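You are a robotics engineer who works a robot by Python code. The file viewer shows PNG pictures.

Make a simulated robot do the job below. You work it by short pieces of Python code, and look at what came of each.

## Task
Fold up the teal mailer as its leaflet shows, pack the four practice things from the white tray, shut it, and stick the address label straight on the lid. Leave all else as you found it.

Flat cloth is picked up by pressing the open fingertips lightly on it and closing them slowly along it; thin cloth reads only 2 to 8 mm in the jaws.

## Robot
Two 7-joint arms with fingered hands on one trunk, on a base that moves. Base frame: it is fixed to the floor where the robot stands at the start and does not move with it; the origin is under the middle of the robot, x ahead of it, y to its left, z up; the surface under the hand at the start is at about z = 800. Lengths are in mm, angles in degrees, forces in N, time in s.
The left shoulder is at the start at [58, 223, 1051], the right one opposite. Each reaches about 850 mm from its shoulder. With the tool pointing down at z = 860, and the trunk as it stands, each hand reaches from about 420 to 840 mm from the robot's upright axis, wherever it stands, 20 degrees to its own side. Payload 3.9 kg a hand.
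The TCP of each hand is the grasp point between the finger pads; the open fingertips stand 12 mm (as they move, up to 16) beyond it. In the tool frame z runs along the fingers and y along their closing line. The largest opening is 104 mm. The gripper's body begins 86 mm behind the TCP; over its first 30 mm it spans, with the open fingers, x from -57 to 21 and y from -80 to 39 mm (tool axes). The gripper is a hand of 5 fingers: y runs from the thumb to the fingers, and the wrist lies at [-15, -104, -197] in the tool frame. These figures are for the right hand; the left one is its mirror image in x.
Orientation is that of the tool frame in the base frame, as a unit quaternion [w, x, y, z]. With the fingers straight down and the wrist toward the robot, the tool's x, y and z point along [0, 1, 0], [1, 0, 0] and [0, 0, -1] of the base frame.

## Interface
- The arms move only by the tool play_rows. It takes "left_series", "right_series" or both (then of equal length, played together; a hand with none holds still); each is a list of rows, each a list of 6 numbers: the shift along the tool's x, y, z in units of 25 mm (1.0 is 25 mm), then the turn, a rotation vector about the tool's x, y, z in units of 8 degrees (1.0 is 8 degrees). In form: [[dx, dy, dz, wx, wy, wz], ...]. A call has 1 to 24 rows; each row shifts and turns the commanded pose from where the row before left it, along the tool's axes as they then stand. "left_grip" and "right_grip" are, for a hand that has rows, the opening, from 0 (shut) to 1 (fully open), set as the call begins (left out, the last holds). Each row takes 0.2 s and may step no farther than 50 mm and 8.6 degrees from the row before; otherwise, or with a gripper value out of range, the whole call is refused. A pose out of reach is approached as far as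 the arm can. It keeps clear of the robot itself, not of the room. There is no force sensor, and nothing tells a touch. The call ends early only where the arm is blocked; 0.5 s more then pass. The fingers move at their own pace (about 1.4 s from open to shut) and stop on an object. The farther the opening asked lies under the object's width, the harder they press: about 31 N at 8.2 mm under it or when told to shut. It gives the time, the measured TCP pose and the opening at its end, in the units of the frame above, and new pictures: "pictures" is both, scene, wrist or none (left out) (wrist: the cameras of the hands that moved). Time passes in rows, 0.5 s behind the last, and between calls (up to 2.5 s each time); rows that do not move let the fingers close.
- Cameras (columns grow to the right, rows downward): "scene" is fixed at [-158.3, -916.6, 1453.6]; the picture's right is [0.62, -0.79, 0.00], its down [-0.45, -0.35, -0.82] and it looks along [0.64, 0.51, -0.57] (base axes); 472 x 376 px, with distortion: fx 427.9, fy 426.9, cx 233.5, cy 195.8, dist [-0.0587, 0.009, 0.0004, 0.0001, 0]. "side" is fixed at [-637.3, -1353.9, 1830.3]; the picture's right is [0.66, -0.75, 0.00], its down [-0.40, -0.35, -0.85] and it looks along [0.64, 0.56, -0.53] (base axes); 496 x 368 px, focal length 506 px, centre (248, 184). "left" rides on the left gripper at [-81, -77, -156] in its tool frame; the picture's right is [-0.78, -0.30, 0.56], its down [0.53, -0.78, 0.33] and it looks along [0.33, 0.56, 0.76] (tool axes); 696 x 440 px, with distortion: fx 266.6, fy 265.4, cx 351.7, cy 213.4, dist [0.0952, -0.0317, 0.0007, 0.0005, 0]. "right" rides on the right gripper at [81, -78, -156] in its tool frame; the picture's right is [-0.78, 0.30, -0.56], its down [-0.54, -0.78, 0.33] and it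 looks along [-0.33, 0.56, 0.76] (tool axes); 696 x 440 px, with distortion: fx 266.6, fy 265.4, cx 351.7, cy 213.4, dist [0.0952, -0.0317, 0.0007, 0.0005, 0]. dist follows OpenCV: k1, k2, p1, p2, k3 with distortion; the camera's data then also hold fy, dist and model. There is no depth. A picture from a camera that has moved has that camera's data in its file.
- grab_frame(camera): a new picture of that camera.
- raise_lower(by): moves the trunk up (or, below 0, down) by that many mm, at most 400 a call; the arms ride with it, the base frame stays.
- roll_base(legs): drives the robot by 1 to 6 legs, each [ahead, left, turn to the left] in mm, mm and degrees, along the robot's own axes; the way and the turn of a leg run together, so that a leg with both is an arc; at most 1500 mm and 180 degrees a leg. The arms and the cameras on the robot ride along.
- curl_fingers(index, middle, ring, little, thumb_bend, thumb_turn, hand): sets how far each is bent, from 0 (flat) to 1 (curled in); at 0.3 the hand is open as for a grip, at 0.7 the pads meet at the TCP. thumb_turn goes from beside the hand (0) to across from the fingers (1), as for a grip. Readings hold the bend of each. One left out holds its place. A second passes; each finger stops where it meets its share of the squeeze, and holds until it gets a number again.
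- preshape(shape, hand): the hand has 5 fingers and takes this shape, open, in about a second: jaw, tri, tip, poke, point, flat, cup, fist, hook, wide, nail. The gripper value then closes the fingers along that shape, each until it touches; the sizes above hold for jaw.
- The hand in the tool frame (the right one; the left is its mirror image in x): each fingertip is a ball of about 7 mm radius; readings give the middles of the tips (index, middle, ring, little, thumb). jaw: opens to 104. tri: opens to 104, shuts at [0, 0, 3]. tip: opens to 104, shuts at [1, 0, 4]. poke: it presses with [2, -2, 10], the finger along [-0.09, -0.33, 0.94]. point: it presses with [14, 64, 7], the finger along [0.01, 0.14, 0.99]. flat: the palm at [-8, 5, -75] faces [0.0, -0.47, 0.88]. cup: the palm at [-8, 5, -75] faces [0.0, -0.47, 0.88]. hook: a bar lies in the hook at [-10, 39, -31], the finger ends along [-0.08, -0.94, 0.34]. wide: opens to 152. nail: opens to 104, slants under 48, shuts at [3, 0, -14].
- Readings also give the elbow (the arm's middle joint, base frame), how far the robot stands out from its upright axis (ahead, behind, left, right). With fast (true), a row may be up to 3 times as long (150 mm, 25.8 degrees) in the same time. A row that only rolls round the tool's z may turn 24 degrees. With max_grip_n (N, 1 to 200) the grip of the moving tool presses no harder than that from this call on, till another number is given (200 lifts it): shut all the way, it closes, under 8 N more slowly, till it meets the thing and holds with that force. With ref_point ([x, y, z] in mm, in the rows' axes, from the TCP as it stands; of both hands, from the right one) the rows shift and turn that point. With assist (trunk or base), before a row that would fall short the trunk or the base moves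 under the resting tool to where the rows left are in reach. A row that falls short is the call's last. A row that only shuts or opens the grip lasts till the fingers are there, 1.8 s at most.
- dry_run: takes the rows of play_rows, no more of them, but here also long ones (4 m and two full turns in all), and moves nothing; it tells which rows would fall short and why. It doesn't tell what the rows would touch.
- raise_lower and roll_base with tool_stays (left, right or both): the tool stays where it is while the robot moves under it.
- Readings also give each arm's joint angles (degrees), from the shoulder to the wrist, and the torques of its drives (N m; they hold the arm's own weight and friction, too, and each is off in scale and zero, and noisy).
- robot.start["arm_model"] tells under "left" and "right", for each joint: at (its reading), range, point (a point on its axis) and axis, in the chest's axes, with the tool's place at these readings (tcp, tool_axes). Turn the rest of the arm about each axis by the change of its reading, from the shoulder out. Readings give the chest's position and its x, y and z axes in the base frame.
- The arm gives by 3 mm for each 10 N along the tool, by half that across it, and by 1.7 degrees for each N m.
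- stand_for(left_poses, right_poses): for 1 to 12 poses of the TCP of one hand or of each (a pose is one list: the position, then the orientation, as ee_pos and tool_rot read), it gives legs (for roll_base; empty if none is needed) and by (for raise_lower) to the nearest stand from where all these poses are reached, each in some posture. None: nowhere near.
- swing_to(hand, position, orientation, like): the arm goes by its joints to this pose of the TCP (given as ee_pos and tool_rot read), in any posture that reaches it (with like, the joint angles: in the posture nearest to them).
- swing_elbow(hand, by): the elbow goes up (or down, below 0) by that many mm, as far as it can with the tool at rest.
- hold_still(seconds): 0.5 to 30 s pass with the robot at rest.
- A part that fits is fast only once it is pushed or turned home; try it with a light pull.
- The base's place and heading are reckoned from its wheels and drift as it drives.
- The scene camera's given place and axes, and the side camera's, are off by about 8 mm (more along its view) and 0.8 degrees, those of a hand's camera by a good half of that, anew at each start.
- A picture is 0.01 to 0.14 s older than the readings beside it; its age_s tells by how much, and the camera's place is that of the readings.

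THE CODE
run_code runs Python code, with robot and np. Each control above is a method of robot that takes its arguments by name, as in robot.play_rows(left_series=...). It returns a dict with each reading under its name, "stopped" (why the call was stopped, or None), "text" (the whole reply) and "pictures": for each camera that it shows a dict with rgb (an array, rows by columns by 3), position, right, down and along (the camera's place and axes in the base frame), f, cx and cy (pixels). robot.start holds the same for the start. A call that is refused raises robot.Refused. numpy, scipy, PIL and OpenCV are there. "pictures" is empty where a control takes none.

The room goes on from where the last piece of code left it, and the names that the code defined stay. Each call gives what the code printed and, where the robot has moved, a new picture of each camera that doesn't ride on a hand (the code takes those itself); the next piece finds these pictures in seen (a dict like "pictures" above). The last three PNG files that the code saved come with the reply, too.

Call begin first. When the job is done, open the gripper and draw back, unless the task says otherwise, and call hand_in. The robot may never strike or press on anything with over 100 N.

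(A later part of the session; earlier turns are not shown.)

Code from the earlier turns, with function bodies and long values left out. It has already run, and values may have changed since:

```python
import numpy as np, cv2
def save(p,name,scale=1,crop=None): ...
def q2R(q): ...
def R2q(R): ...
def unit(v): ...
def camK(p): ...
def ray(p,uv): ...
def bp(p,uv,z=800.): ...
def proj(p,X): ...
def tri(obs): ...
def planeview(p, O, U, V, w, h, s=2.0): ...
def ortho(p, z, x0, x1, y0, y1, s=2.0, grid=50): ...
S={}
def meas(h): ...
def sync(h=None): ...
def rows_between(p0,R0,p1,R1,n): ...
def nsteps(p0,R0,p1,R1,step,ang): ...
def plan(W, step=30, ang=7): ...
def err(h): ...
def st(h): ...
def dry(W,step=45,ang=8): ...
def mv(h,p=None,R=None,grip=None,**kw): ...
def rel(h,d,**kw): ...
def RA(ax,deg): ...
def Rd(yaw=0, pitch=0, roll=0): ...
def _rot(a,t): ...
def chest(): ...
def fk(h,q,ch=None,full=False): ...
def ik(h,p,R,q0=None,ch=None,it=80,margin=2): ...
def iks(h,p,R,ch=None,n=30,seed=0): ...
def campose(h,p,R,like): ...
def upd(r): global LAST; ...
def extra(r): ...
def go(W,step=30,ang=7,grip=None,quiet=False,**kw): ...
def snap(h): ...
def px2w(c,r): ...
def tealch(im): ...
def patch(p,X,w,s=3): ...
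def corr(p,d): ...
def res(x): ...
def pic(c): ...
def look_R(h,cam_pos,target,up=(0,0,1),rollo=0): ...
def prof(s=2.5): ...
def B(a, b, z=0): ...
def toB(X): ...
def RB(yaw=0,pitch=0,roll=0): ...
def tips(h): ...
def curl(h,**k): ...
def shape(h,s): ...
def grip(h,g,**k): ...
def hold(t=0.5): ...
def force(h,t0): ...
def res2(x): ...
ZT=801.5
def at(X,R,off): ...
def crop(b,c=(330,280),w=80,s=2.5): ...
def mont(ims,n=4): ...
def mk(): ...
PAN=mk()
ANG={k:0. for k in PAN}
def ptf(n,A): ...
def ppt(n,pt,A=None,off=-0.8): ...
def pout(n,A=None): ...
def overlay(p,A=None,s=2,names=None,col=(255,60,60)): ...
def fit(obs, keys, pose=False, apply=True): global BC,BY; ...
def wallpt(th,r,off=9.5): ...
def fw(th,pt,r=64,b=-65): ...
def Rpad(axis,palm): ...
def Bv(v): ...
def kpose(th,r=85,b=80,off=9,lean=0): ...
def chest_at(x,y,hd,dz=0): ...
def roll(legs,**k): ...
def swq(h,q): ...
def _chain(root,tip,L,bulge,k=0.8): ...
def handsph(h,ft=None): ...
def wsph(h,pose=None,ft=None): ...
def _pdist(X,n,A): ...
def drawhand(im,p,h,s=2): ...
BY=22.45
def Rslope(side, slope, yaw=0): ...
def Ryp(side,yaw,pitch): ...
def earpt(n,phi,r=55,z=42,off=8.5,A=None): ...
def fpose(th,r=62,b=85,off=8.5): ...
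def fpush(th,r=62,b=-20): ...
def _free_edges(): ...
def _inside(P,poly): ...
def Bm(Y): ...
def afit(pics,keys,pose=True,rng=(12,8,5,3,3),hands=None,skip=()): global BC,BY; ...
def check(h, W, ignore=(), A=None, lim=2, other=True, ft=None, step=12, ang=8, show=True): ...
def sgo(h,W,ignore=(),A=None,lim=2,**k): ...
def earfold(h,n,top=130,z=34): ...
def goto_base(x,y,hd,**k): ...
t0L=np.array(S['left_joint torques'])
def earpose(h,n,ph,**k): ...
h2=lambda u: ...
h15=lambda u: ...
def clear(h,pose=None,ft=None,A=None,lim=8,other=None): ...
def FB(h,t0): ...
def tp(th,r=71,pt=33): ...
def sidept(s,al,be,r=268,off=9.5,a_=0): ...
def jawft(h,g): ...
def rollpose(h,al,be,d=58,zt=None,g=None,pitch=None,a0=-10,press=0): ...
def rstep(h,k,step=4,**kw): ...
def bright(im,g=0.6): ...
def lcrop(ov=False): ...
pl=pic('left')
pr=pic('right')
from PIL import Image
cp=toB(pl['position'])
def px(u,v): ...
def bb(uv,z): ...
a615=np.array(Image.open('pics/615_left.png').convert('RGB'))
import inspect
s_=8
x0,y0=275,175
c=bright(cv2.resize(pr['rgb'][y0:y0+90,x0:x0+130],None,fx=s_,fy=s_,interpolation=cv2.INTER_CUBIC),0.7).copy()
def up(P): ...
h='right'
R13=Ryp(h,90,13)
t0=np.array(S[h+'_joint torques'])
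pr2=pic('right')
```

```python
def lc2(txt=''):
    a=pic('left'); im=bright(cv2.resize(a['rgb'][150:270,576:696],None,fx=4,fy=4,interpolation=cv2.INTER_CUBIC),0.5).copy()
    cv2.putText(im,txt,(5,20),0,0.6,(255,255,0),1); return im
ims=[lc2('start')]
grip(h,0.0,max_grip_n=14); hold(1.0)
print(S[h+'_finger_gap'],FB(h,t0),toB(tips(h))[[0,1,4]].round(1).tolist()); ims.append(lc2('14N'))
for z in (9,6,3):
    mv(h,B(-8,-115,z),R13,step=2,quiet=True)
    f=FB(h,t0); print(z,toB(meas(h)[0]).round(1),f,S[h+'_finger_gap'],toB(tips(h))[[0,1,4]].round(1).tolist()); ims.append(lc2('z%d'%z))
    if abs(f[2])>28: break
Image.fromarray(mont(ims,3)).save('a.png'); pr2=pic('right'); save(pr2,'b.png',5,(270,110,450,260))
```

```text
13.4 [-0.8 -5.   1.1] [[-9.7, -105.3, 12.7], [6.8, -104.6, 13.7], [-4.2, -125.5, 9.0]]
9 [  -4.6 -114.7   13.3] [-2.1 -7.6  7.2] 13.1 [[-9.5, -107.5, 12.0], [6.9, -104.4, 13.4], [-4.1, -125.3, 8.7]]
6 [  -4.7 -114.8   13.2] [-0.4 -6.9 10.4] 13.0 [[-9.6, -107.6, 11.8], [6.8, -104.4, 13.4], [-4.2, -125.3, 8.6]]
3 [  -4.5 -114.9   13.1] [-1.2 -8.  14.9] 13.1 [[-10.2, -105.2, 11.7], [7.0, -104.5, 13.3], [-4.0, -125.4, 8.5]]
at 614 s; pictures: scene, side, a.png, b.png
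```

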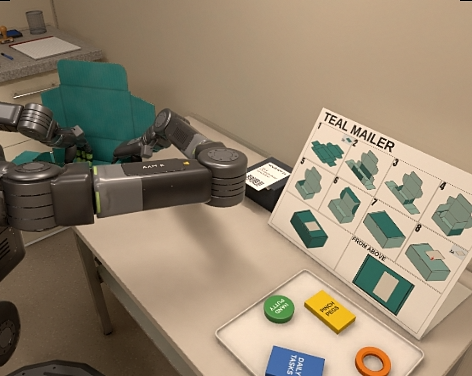

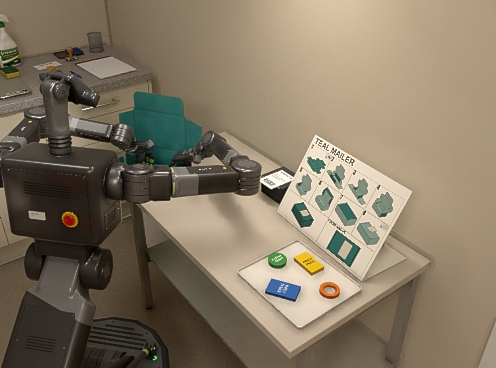

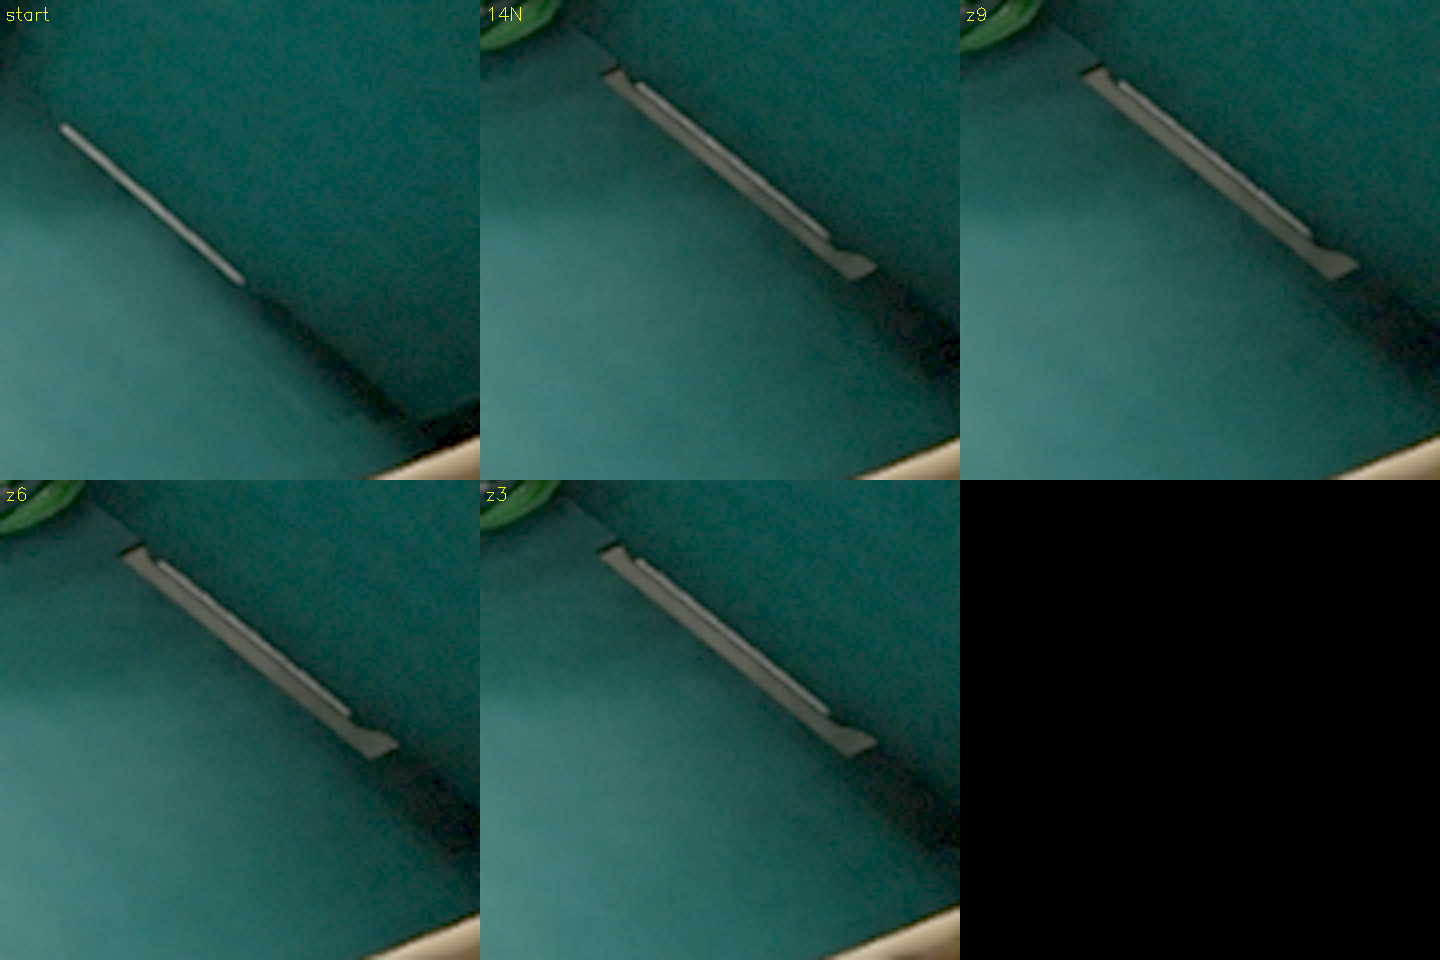

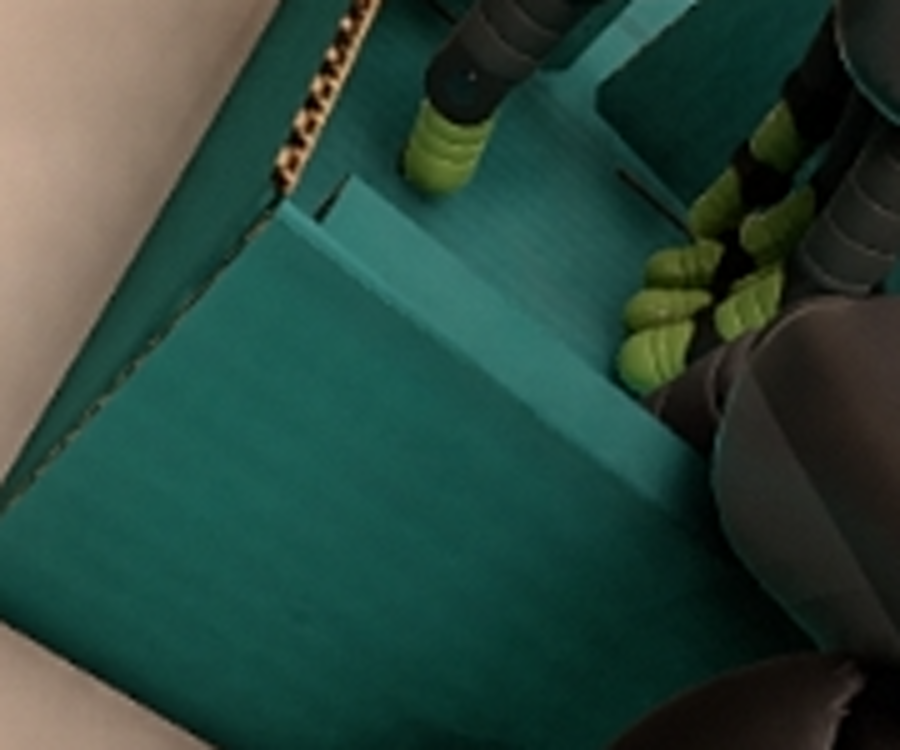

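```python
ims=[]
for z in (0,-3,-6,-9,-12):
    ok=mv(h,B(-8,-115,z),R13,step=2,quiet=True)
    f=FB(h,t0); print(z,toB(meas(h)[0]).round(1),f,S[h+'_finger_gap'],toB(tips(h))[[0,1,4]].round(1).tolist()); ims.append(lc2('z%d'%z))
    if abs(f[2])>32 or not ok: break
Image.fromarray(mont(ims,3)).save('a.png'); pr2=pic('right'); save(pr2,'b.png',5,(270,110,450,260))
```

```text
0 [  -5.7 -116.9   11.8] [-1.7 -8.7 20.1] 14.3 [[-11.2, -108.8, 10.5], [5.8, -106.5, 12.0], [-6.8, -126.9, 8.9]]
-3 [  -5.8 -116.9   11.7] [-2.3 -9.6 25.4] 14.4 [[-11.3, -108.8, 10.4], [5.7, -106.6, 11.9], [-6.9, -126.9, 8.8]]
-6 [  -5.7 -117.2   11.5] [-2.4 -9.8 30.4] 14.7 [[-11.5, -108.1, 10.3], [5.8, -106.8, 11.7], [-6.8, -127.2, 8.6]]
-9 [  -5.5 -117.3   11.3] [ -3.5 -10.9  35.4] 14.9 [[-11.4, -108.2, 10.0], [5.9, -107.0, 11.6], [-6.0, -126.6, 8.4]]
at 617 s; pictures: scene, side, a.png, b.png
```

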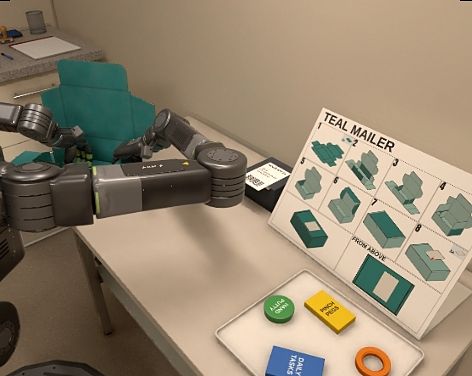

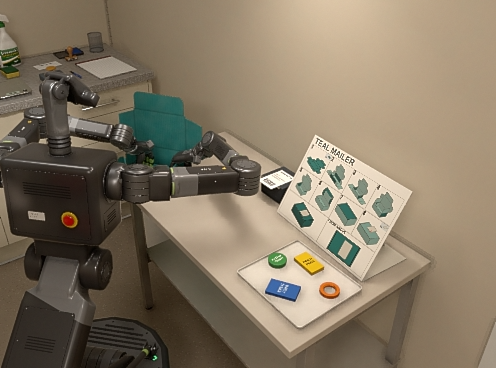

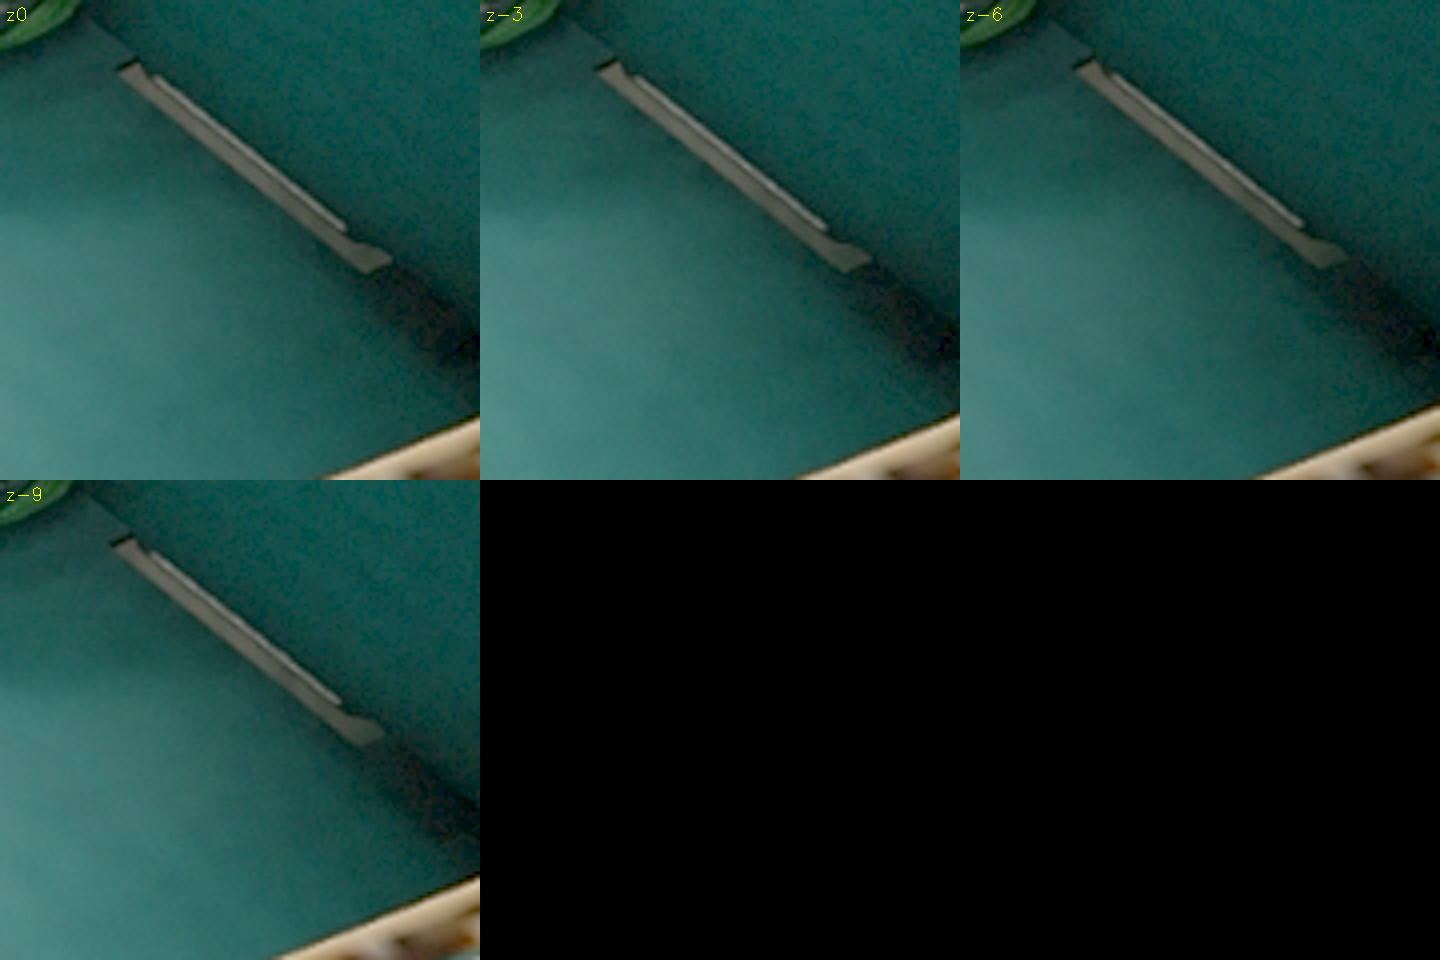

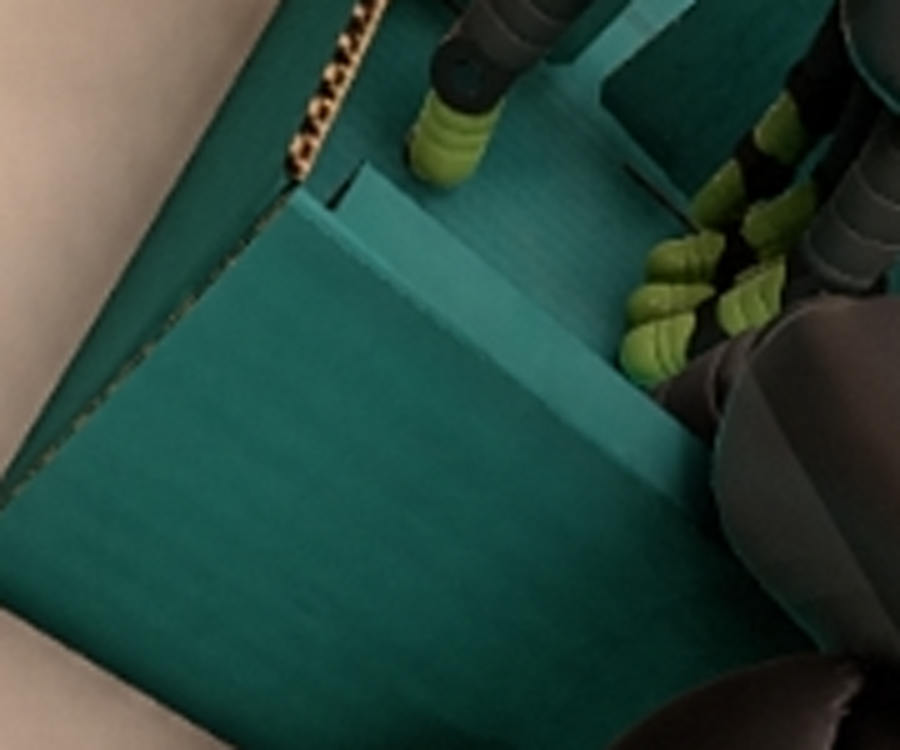

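```python
pl2=pic('left')
mv(h,B(-8,-115,10),R13,step=4,quiet=True); print(FB(h,t0))
def c1(u,v): return np.array([275+u/8-0.5,175+v/8-0.5])
def c2(u,v): return np.array([270+u/5-0.5,110+v/5-0.5])
print(toB(pr['position']),toB(pr2['position']))
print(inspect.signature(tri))
for n,(u1,u2) in {'O':((172,192),(294,190)),'S1':((238,218),(337,208)),'S2':((297,137),(365,163))}.items():
    r=tri([(pr,c1(*u1)),(pr2,c2(*u2))]); print(n,r if isinstance(r,tuple) else '', toB(r[0] if isinstance(r,tuple) else r))
save({'rgb':bright(pl2['rgb'],0.5)},'a.png',2)
Image.fromarray(bright(cv2.resize(pr2['rgb'][130:170,315:365],None,fx=20,fy=20,interpolation=cv2.INTER_CUBIC),0.7)).save('b.png')
```

```text
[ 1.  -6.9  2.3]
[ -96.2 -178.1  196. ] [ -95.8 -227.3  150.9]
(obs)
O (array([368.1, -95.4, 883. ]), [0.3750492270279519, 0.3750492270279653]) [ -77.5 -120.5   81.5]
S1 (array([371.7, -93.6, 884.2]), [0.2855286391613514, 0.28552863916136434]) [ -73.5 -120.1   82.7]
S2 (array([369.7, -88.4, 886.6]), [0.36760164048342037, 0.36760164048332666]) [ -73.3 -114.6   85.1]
at 618 s; pictures: scene, side, a.png, b.png
```

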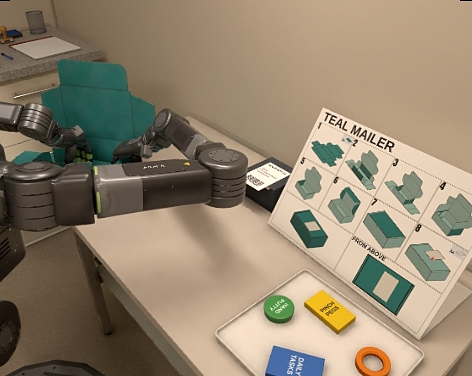

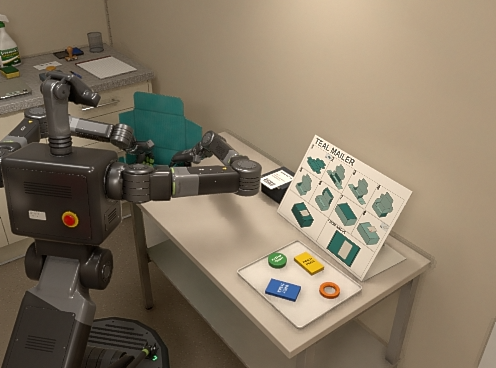

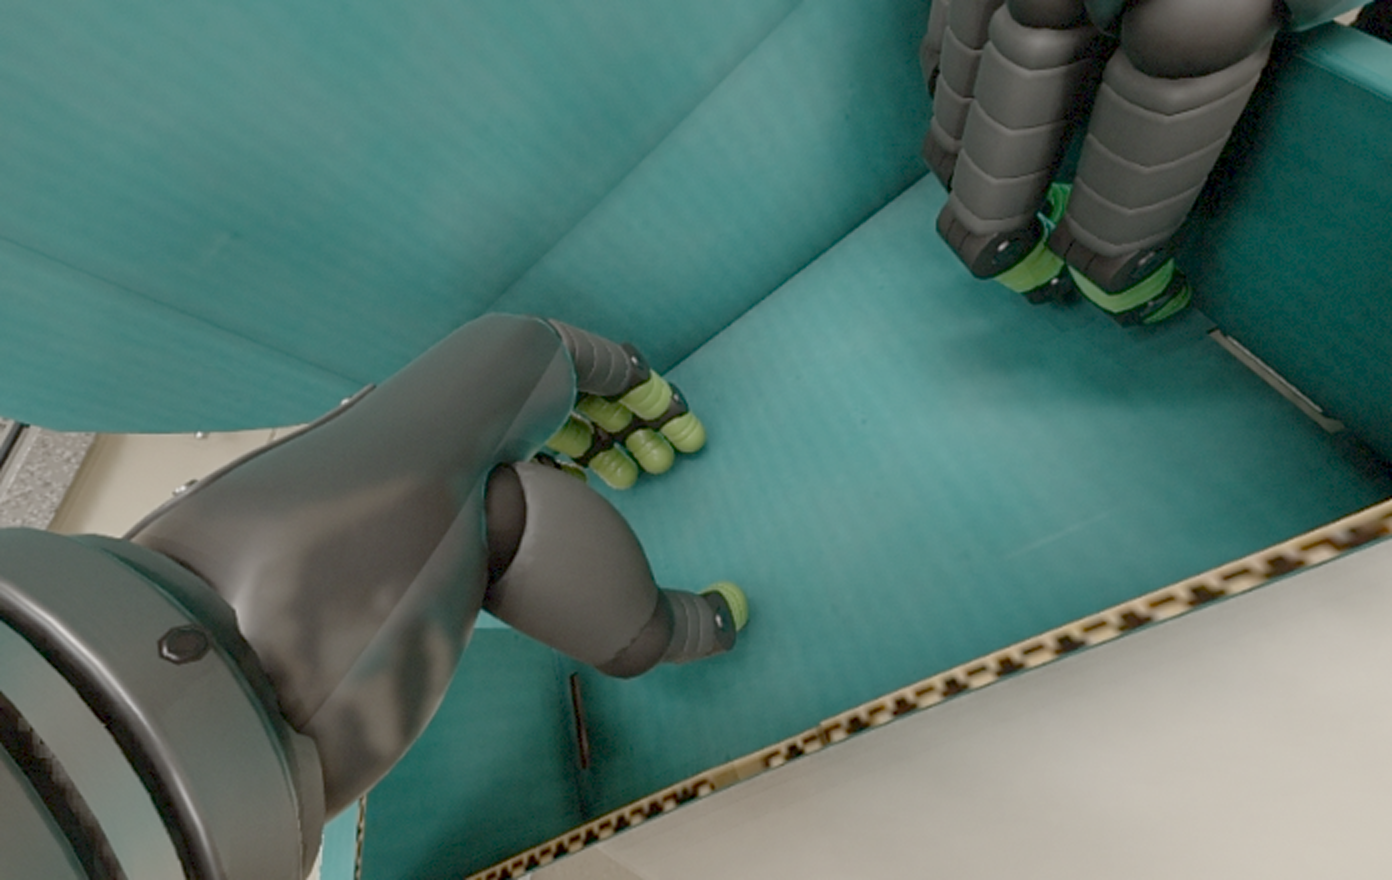

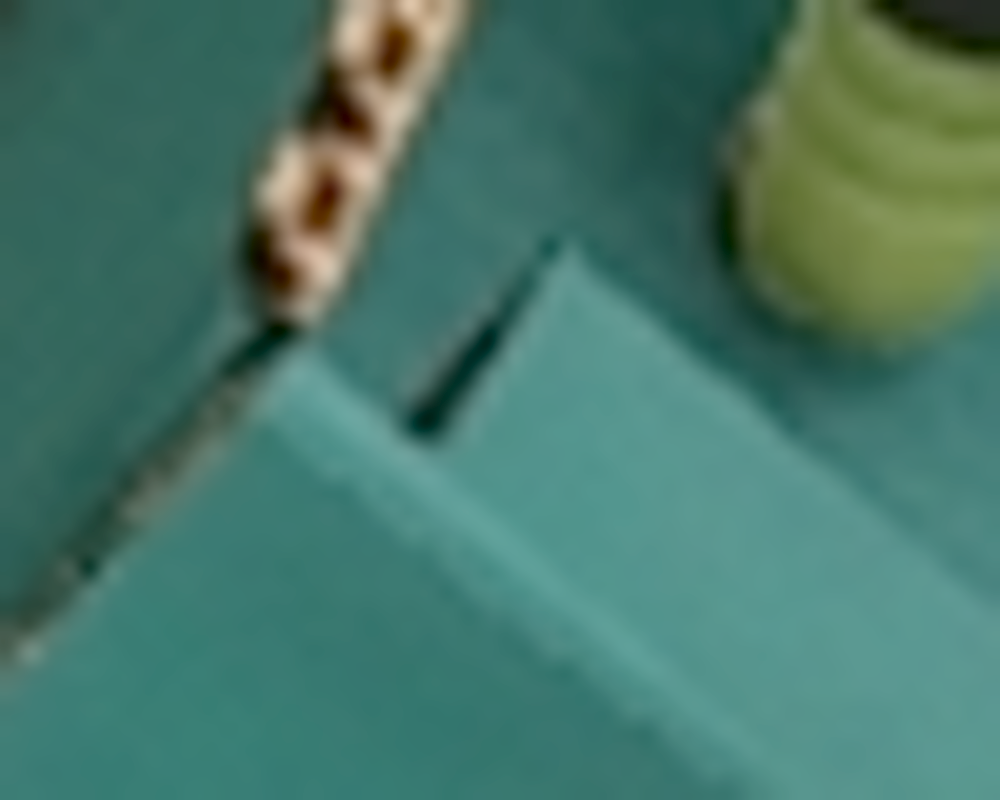

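```python
ims=[lc2('eased')]
mv(h,B(-8,-115,17),R13,step=4,quiet=True); ims.append(lc2('z17')); print(FB(h,t0),S[h+'_finger_gap'])
grip(h,0.15); hold(0.5); ims.append(lc2('g.15')); print(FB(h,t0),S[h+'_finger_gap'])
grip(h,0.22); hold(0.5); ims.append(lc2('g.22')); print(FB(h,t0),S[h+'_finger_gap'])
Image.fromarray(mont(ims,4)).save('a.png')
```

```text
[ 0.2 -5.2 -6.9] 12.7
[ 0.5 -1.3 -1.1] 15.9
[-0.2 -0.8 -0.2] 20.9
at 622 s; pictures: scene, side, a.png
```

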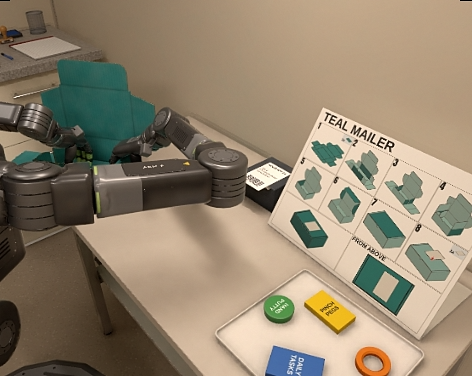

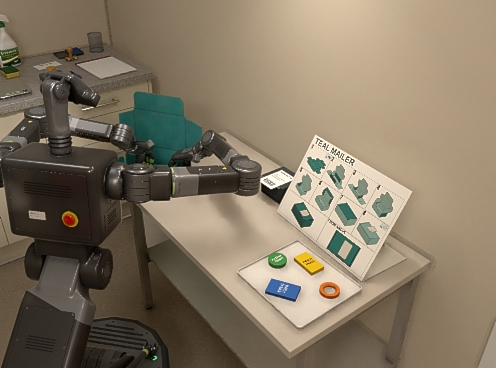

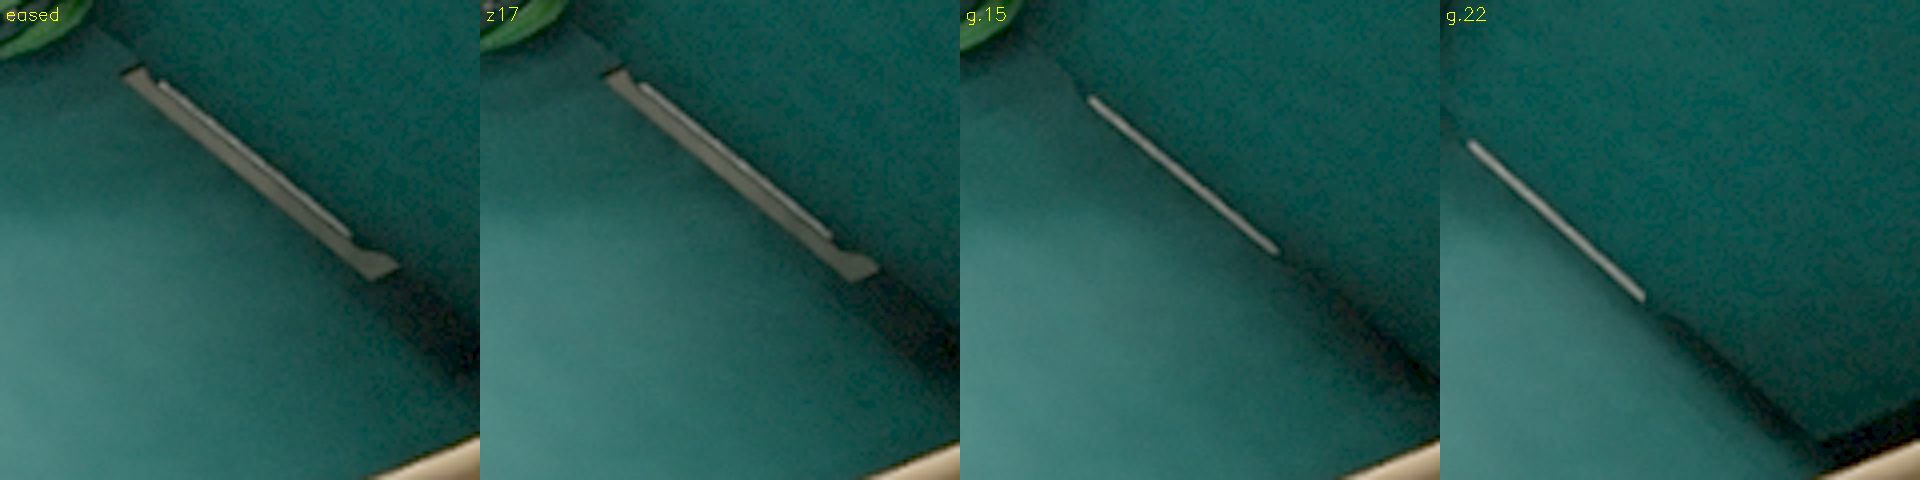

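```python
grip(h,0.0,max_grip_n=14); hold(1.0); print(S[h+'_finger_gap'],FB(h,t0))
plA=pic('left')
ANG.update(PR=66,IR=113)
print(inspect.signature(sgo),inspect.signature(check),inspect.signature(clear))
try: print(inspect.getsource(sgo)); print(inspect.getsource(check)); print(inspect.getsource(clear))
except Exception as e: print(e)
print(S['left_joint angles'],S['right_joint angles'])
W=[(B(-3,35,30),RB(0,0)),(B(-10,35,60),RB(-30,5)),(B(-10,25,60),RB(-60,15)),(B(-5,15,45),RB(-85,30))]
print(dry({'left':W}))
for w in W: print(clear('left',w,np.array(S['left_fingertips']),ANG,lim=15,other=wsph('right')))
```

```text
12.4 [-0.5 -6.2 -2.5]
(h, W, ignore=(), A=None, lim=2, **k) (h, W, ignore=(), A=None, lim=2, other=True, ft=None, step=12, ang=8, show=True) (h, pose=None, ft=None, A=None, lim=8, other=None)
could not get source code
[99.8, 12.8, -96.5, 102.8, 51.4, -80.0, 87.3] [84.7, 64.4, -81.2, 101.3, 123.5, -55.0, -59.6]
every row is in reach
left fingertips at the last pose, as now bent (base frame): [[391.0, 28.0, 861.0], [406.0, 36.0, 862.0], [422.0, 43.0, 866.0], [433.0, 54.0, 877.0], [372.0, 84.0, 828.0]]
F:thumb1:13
at 624 s; pictures: scene, side
```

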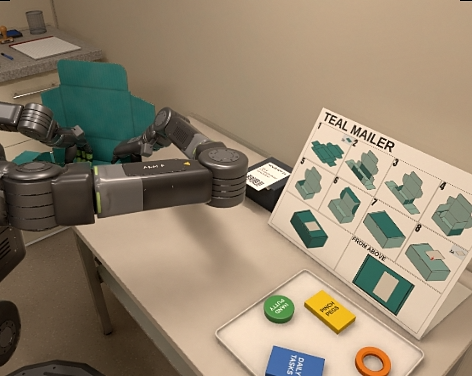

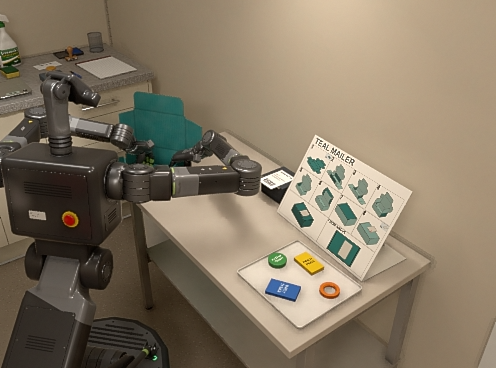

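```python
sgo('left',W,step=15)
plB=pic('left'); save({'rgb':bright(plB['rgb'],0.6)},'a.png',2)
u=proj(plB,B(-41,-113,0)).astype(int); print(u,toB(plB['position']))
Image.fromarray(bright(cv2.resize(plB['rgb'][max(0,u[1]-40):u[1]+40,u[0]-55:u[0]+55],None,fx=11,fy=11,interpolation=cv2.INTER_CUBIC),0.5)).save('b.png')
```

```text
CONFLICT ['0:base:thumb3:1', '0:base:index3:2', '0:base:middle3:2']
Traceback (most recent call last):
  File "code90", line 1, in <module>
    sgo('left',W,step=15)
    ~~~^^^^^^^^^^^^^^^^^^
RuntimeError: conflict
at 624 s; pictures: none, as the robot has not moved
```

```python
sgo('left',W,step=15,ignore=('base:',))
plB=pic('left'); save({'rgb':bright(plB['rgb'],0.6)},'a.png',2)
u=proj(plB,B(-41,-113,0)).astype(int); print(u,toB(plB['position']))
Image.fromarray(bright(cv2.resize(plB['rgb'][max(0,u[1]-40):u[1]+40,u[0]-55:u[0]+55],None,fx=11,fy=11,interpolation=cv2.INTER_CUBIC),0.5)).save('b.png')
```

```text
left: p=[383.1  58.6 846.3] err=[ 0.3  1.1 -0.2] rot_err=[-0.1 -0.1 -0.2] gap=57.1 q=[79, 28, -74, 88, 122, -46, -57] elb=[24, 349, 950]
[411 189] [-97.5 157.  138.3]
at 628 s; pictures: scene, side, a.png, b.png
```

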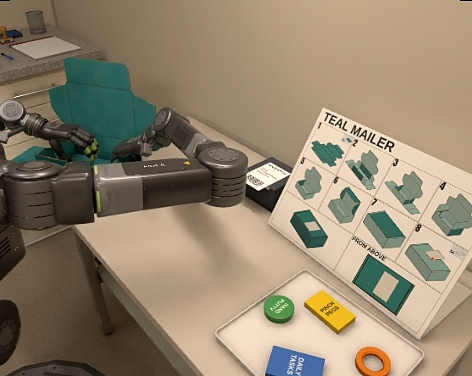

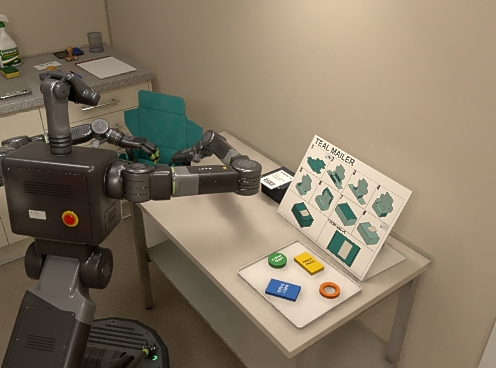

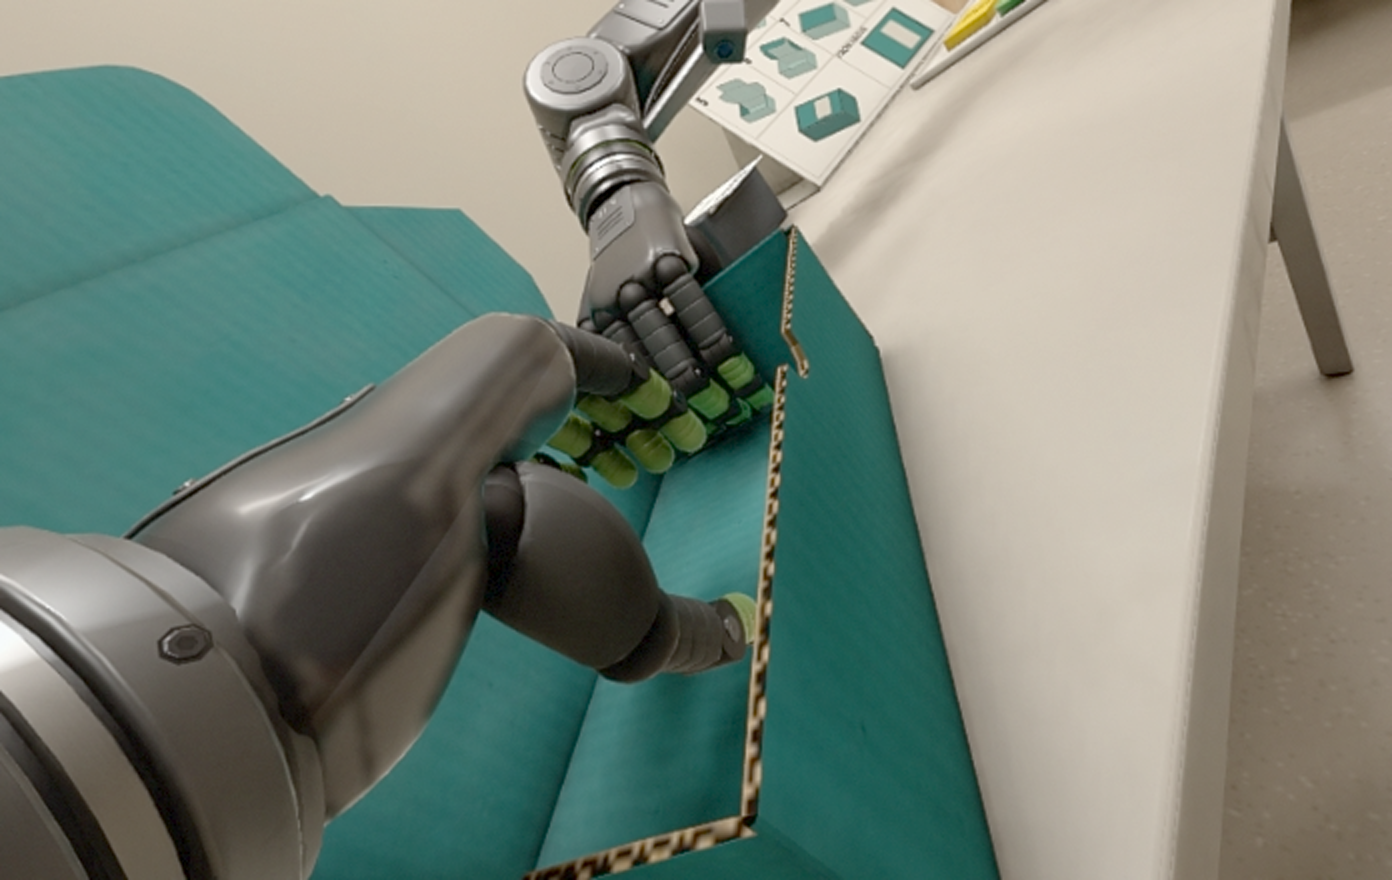

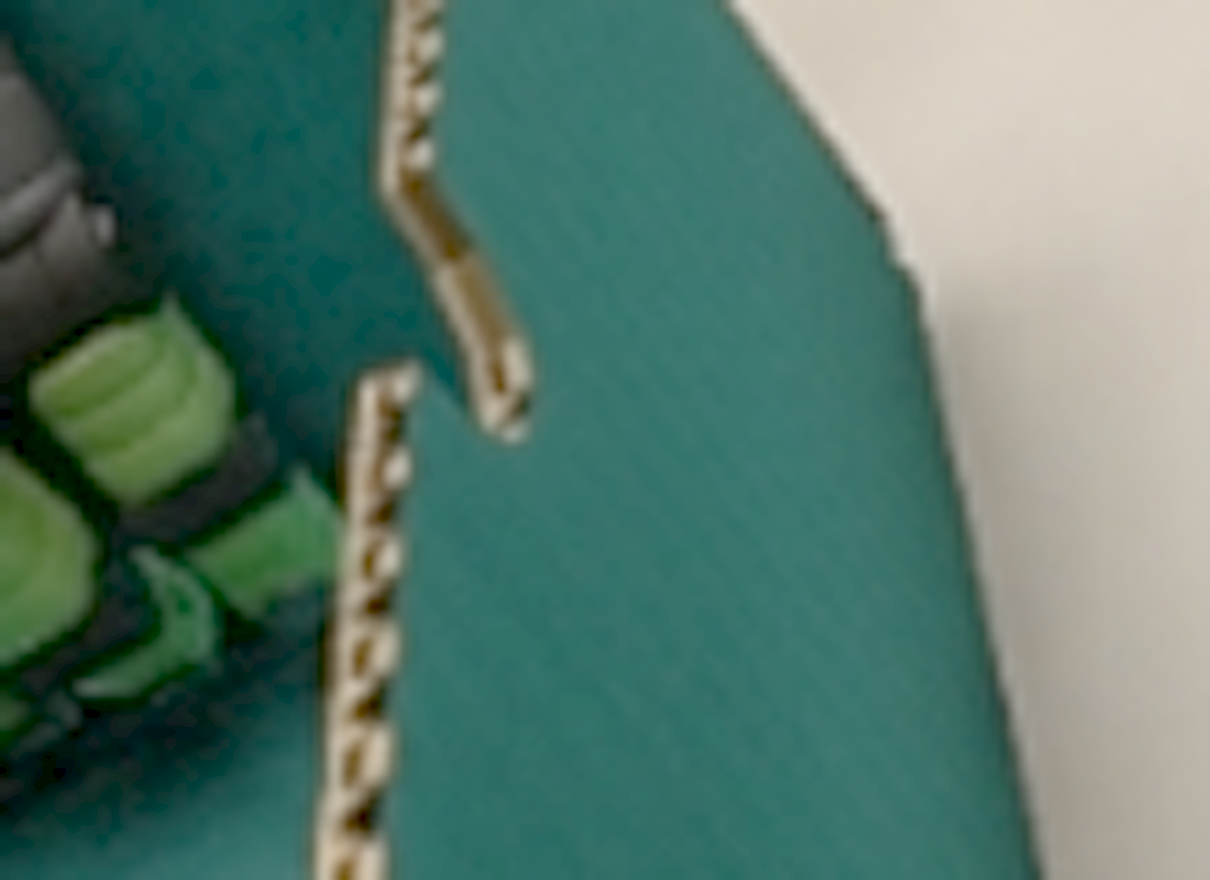

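```python
W=[(B(-35,15,55),RB(-103,25))]
print(dry({'left':W})); 
for w in W: print(clear('left',w,np.array(S['left_fingertips']),ANG,lim=20,other=wsph('right')))
sgo('left',W,step=15,lim=5)
plB=pic('left'); save({'rgb':bright(plB['rgb'],0.6)},'a.png',2)
u=proj(plB,B(-41,-113,0)).astype(int); print(u,toB(plB['position']))
Image.fromarray(bright(cv2.resize(plB['rgb'][max(0,u[1]-40):u[1]+40,u[0]-55:u[0]+55],None,fx=11,fy=11,interpolation=cv2.INTER_CUBIC),0.5)).save('b.png')
```

```text
every row is in reach
left fingertips at the last pose, as now bent (base frame): [[354.0, 12.0, 869.0], [371.0, 15.0, 869.0], [388.0, 18.0, 873.0], [402.0, 25.0, 884.0], [349.0, 79.0, 839.0]]
DL:wrist:15
left: p=[353.6  46.5 857.9] err=[-1.5  0.5  1.4] rot_err=[ 0.1 -0.  -0.2] gap=57.1 q=[83, 22, -74, 81, 127, -64, -66] elb=[53, 333, 965]
[359 220] [-83.9 170.8 163.1]
at 629 s; pictures: scene, side, a.png, b.png
```

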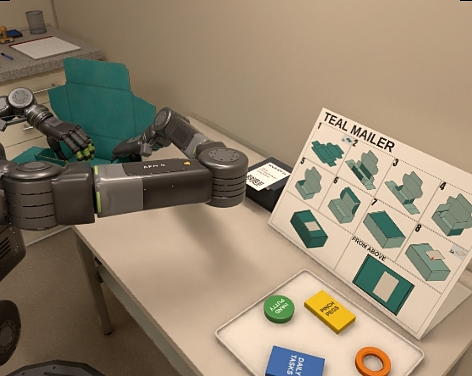

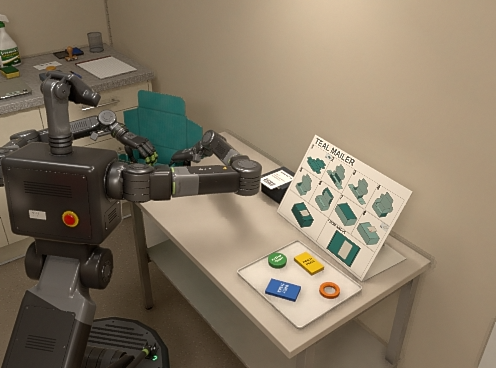

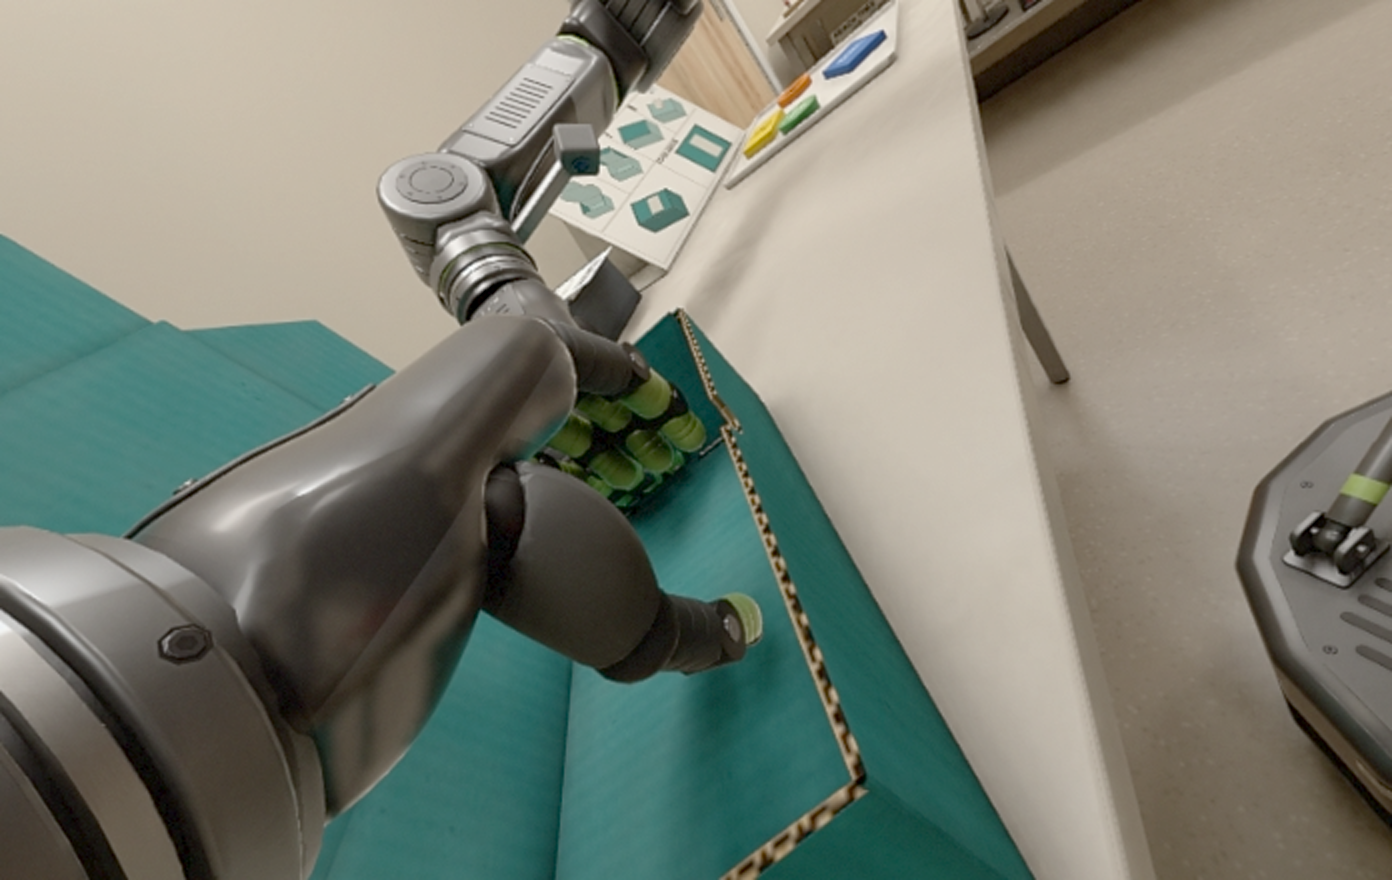

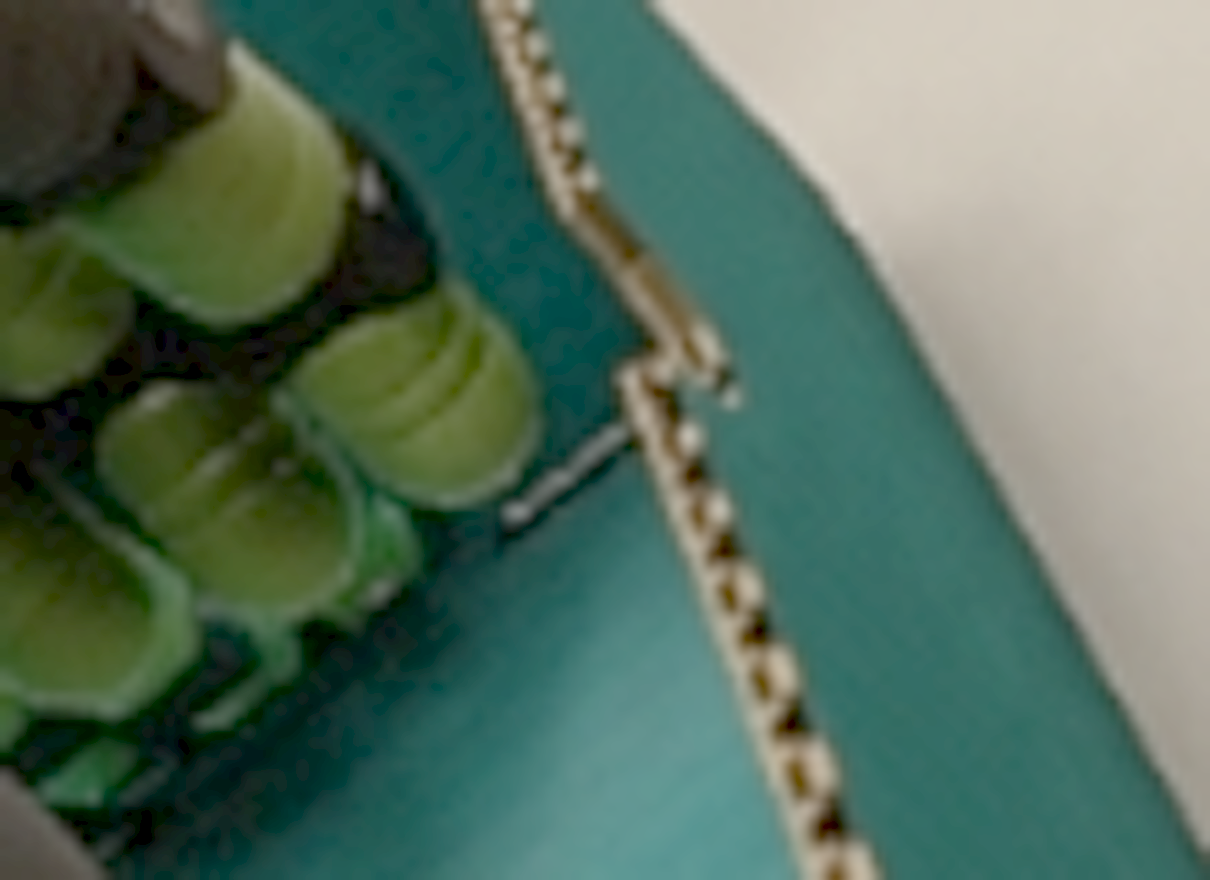

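```python
print(S['left_bend'],S['right_bend'])
sgo('left',[(B(-35,15,140),RB(-70,15))],step=20,lim=5)
FC={}
for b_,tb,tt in [(0.7,0.3,1),(0.76,0.15,1),(0.82,0.0,1),(0.88,0.0,0.7),(0.94,0.3,0.5),(1.0,0.6,0.5)]:
    curl('left',index=b_,middle=b_,ring=b_,little=b_,thumb_bend=tb,thumb_turn=tt)
    FC[b_]=np.array(S['left_fingertips']); print(b_,tb,tt,S['left_bend'],FC[b_].round().tolist())
shape('left','jaw'); grip('left',0.55)
```

```text
[0.48, 0.48, 0.48, 0.48, 0.48, 1.0] [0.68, 0.69, 0.69, 0.68, 0.68, 1.0]
left: p=[356.3  47.8 941.9] err=[1.2 1.8 0.4] rot_err=[-0.  -0.1  0.2] gap=57.1 q=[107, 30, -88, 104, 102, -41, -6] elb=[29, 362, 1086]
0.7 0.3 1 [0.68, 0.69, 0.69, 0.69, 0.33, 0.97] [[-6.0, 9.0, 5.0], [11.0, 8.0, 4.0], [27.0, 8.0, 0.0], [42.0, 10.0, -12.0], [-0.0, -60.0, 1.0]]
0.76 0.15 1 [0.76, 0.76, 0.76, 0.76, 0.15, 0.98] [[-5.0, -6.0, -6.0], [10.0, -5.0, -7.0], [25.0, -6.0, -11.0], [37.0, -2.0, -20.0], [-1.0, -72.0, -4.0]]
0.82 0.0 1 [0.82, 0.82, 0.82, 0.82, 0.02, 0.94] [[-4.0, -14.0, -19.0], [10.0, -12.0, -21.0], [24.0, -14.0, -25.0], [35.0, -11.0, -32.0], [-2.0, -79.0, -7.0]]
0.88 0.0 0.7 [0.88, 0.88, 0.88, 0.88, 0.08, 0.66] [[-4.0, -16.0, -33.0], [9.0, -14.0, -35.0], [24.0, -17.0, -39.0], [35.0, -15.0, -44.0], [-45.0, -75.0, -14.0]]
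0.94 0.3 0.5 [0.93, 0.94, 0.94, 0.94, 0.34, 0.49] [[-4.0, -13.0, -46.0], [9.0, -12.0, -46.0], [24.0, -15.0, -52.0], [35.0, -14.0, -57.0], [-72.0, -55.0, -21.0]]
1.0 0.6 0.5 [1.0, 1.0, 1.0, 1.0, 0.36, 0.53] [[-5.0, -6.0, -56.0], [10.0, -8.0, -56.0], [25.0, -10.0, -62.0], [37.0, -10.0, -67.0], [-63.0, -20.0, -14.0]]
at 640 s; pictures: scene, side
```

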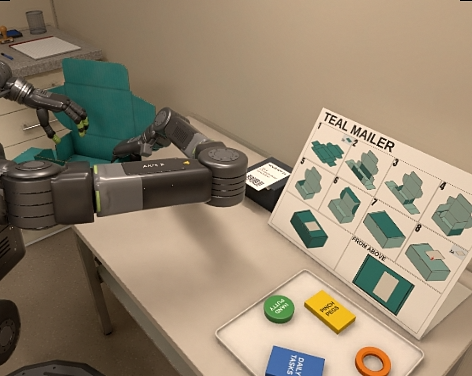

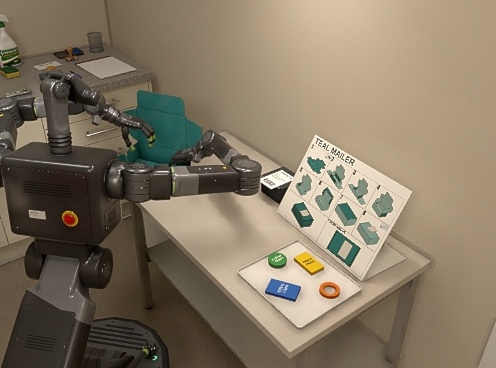

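```python
sgo('left',[(B(-10,35,110),RB(-30,5)),(B(-3,35,60),RB(0,0)),(B(-3,35,25),RB(0,0))],step=20,lim=3); hold(0.3)
t0L=np.array(S['left_joint torques'])
mv('left',B(-3,35,0),RB(0,0),step=5,quiet=True); print('L',FB('left',t0L))
h='right'
grip(h,0.3,max_grip_n=31); hold(0.3)
mv(h,B(-8,-112,35),R13,step=6,quiet=True)
curl(h,thumb_bend=0.1); curl(h,thumb_turn=0.45)
print(toB(tips(h)).round().tolist(),S['right_bend'])
plA=pic('left'); prA=pic('right'); save({'rgb':bright(plA['rgb'],0.6)},'a.png',2); save(prA,'b.png',2)
```

```text
left: p=[376.3  77.  827. ] err=[-0.7  0.2  0.5] rot_err=[-0.   0.2  0.3] gap=56.6 q=[112, 11, -107, 104, 59, -72, 94] elb=[105, 287, 1108]
Traceback (most recent call last):
  File "code94", line 1, in <module>
    sgo('left',[(B(-10,35,110),RB(-30,5)),(B(-3,35,60),RB(0,0)),(B(-3,35,25),RB(0,0))],step=20,lim=3); hold(0.3)
                                                                                                       ~~~~^^^^^
  File "code16", line 20, in hold
    def hold(t=0.5): return upd(robot.hold_still(seconds=t))
                                ~~~~~~~~~~~~~~~~^^^^^^^^^^^
Refused: 0.3 is not a number from 0.5 to 30
at 643 s; pictures: scene, side
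```

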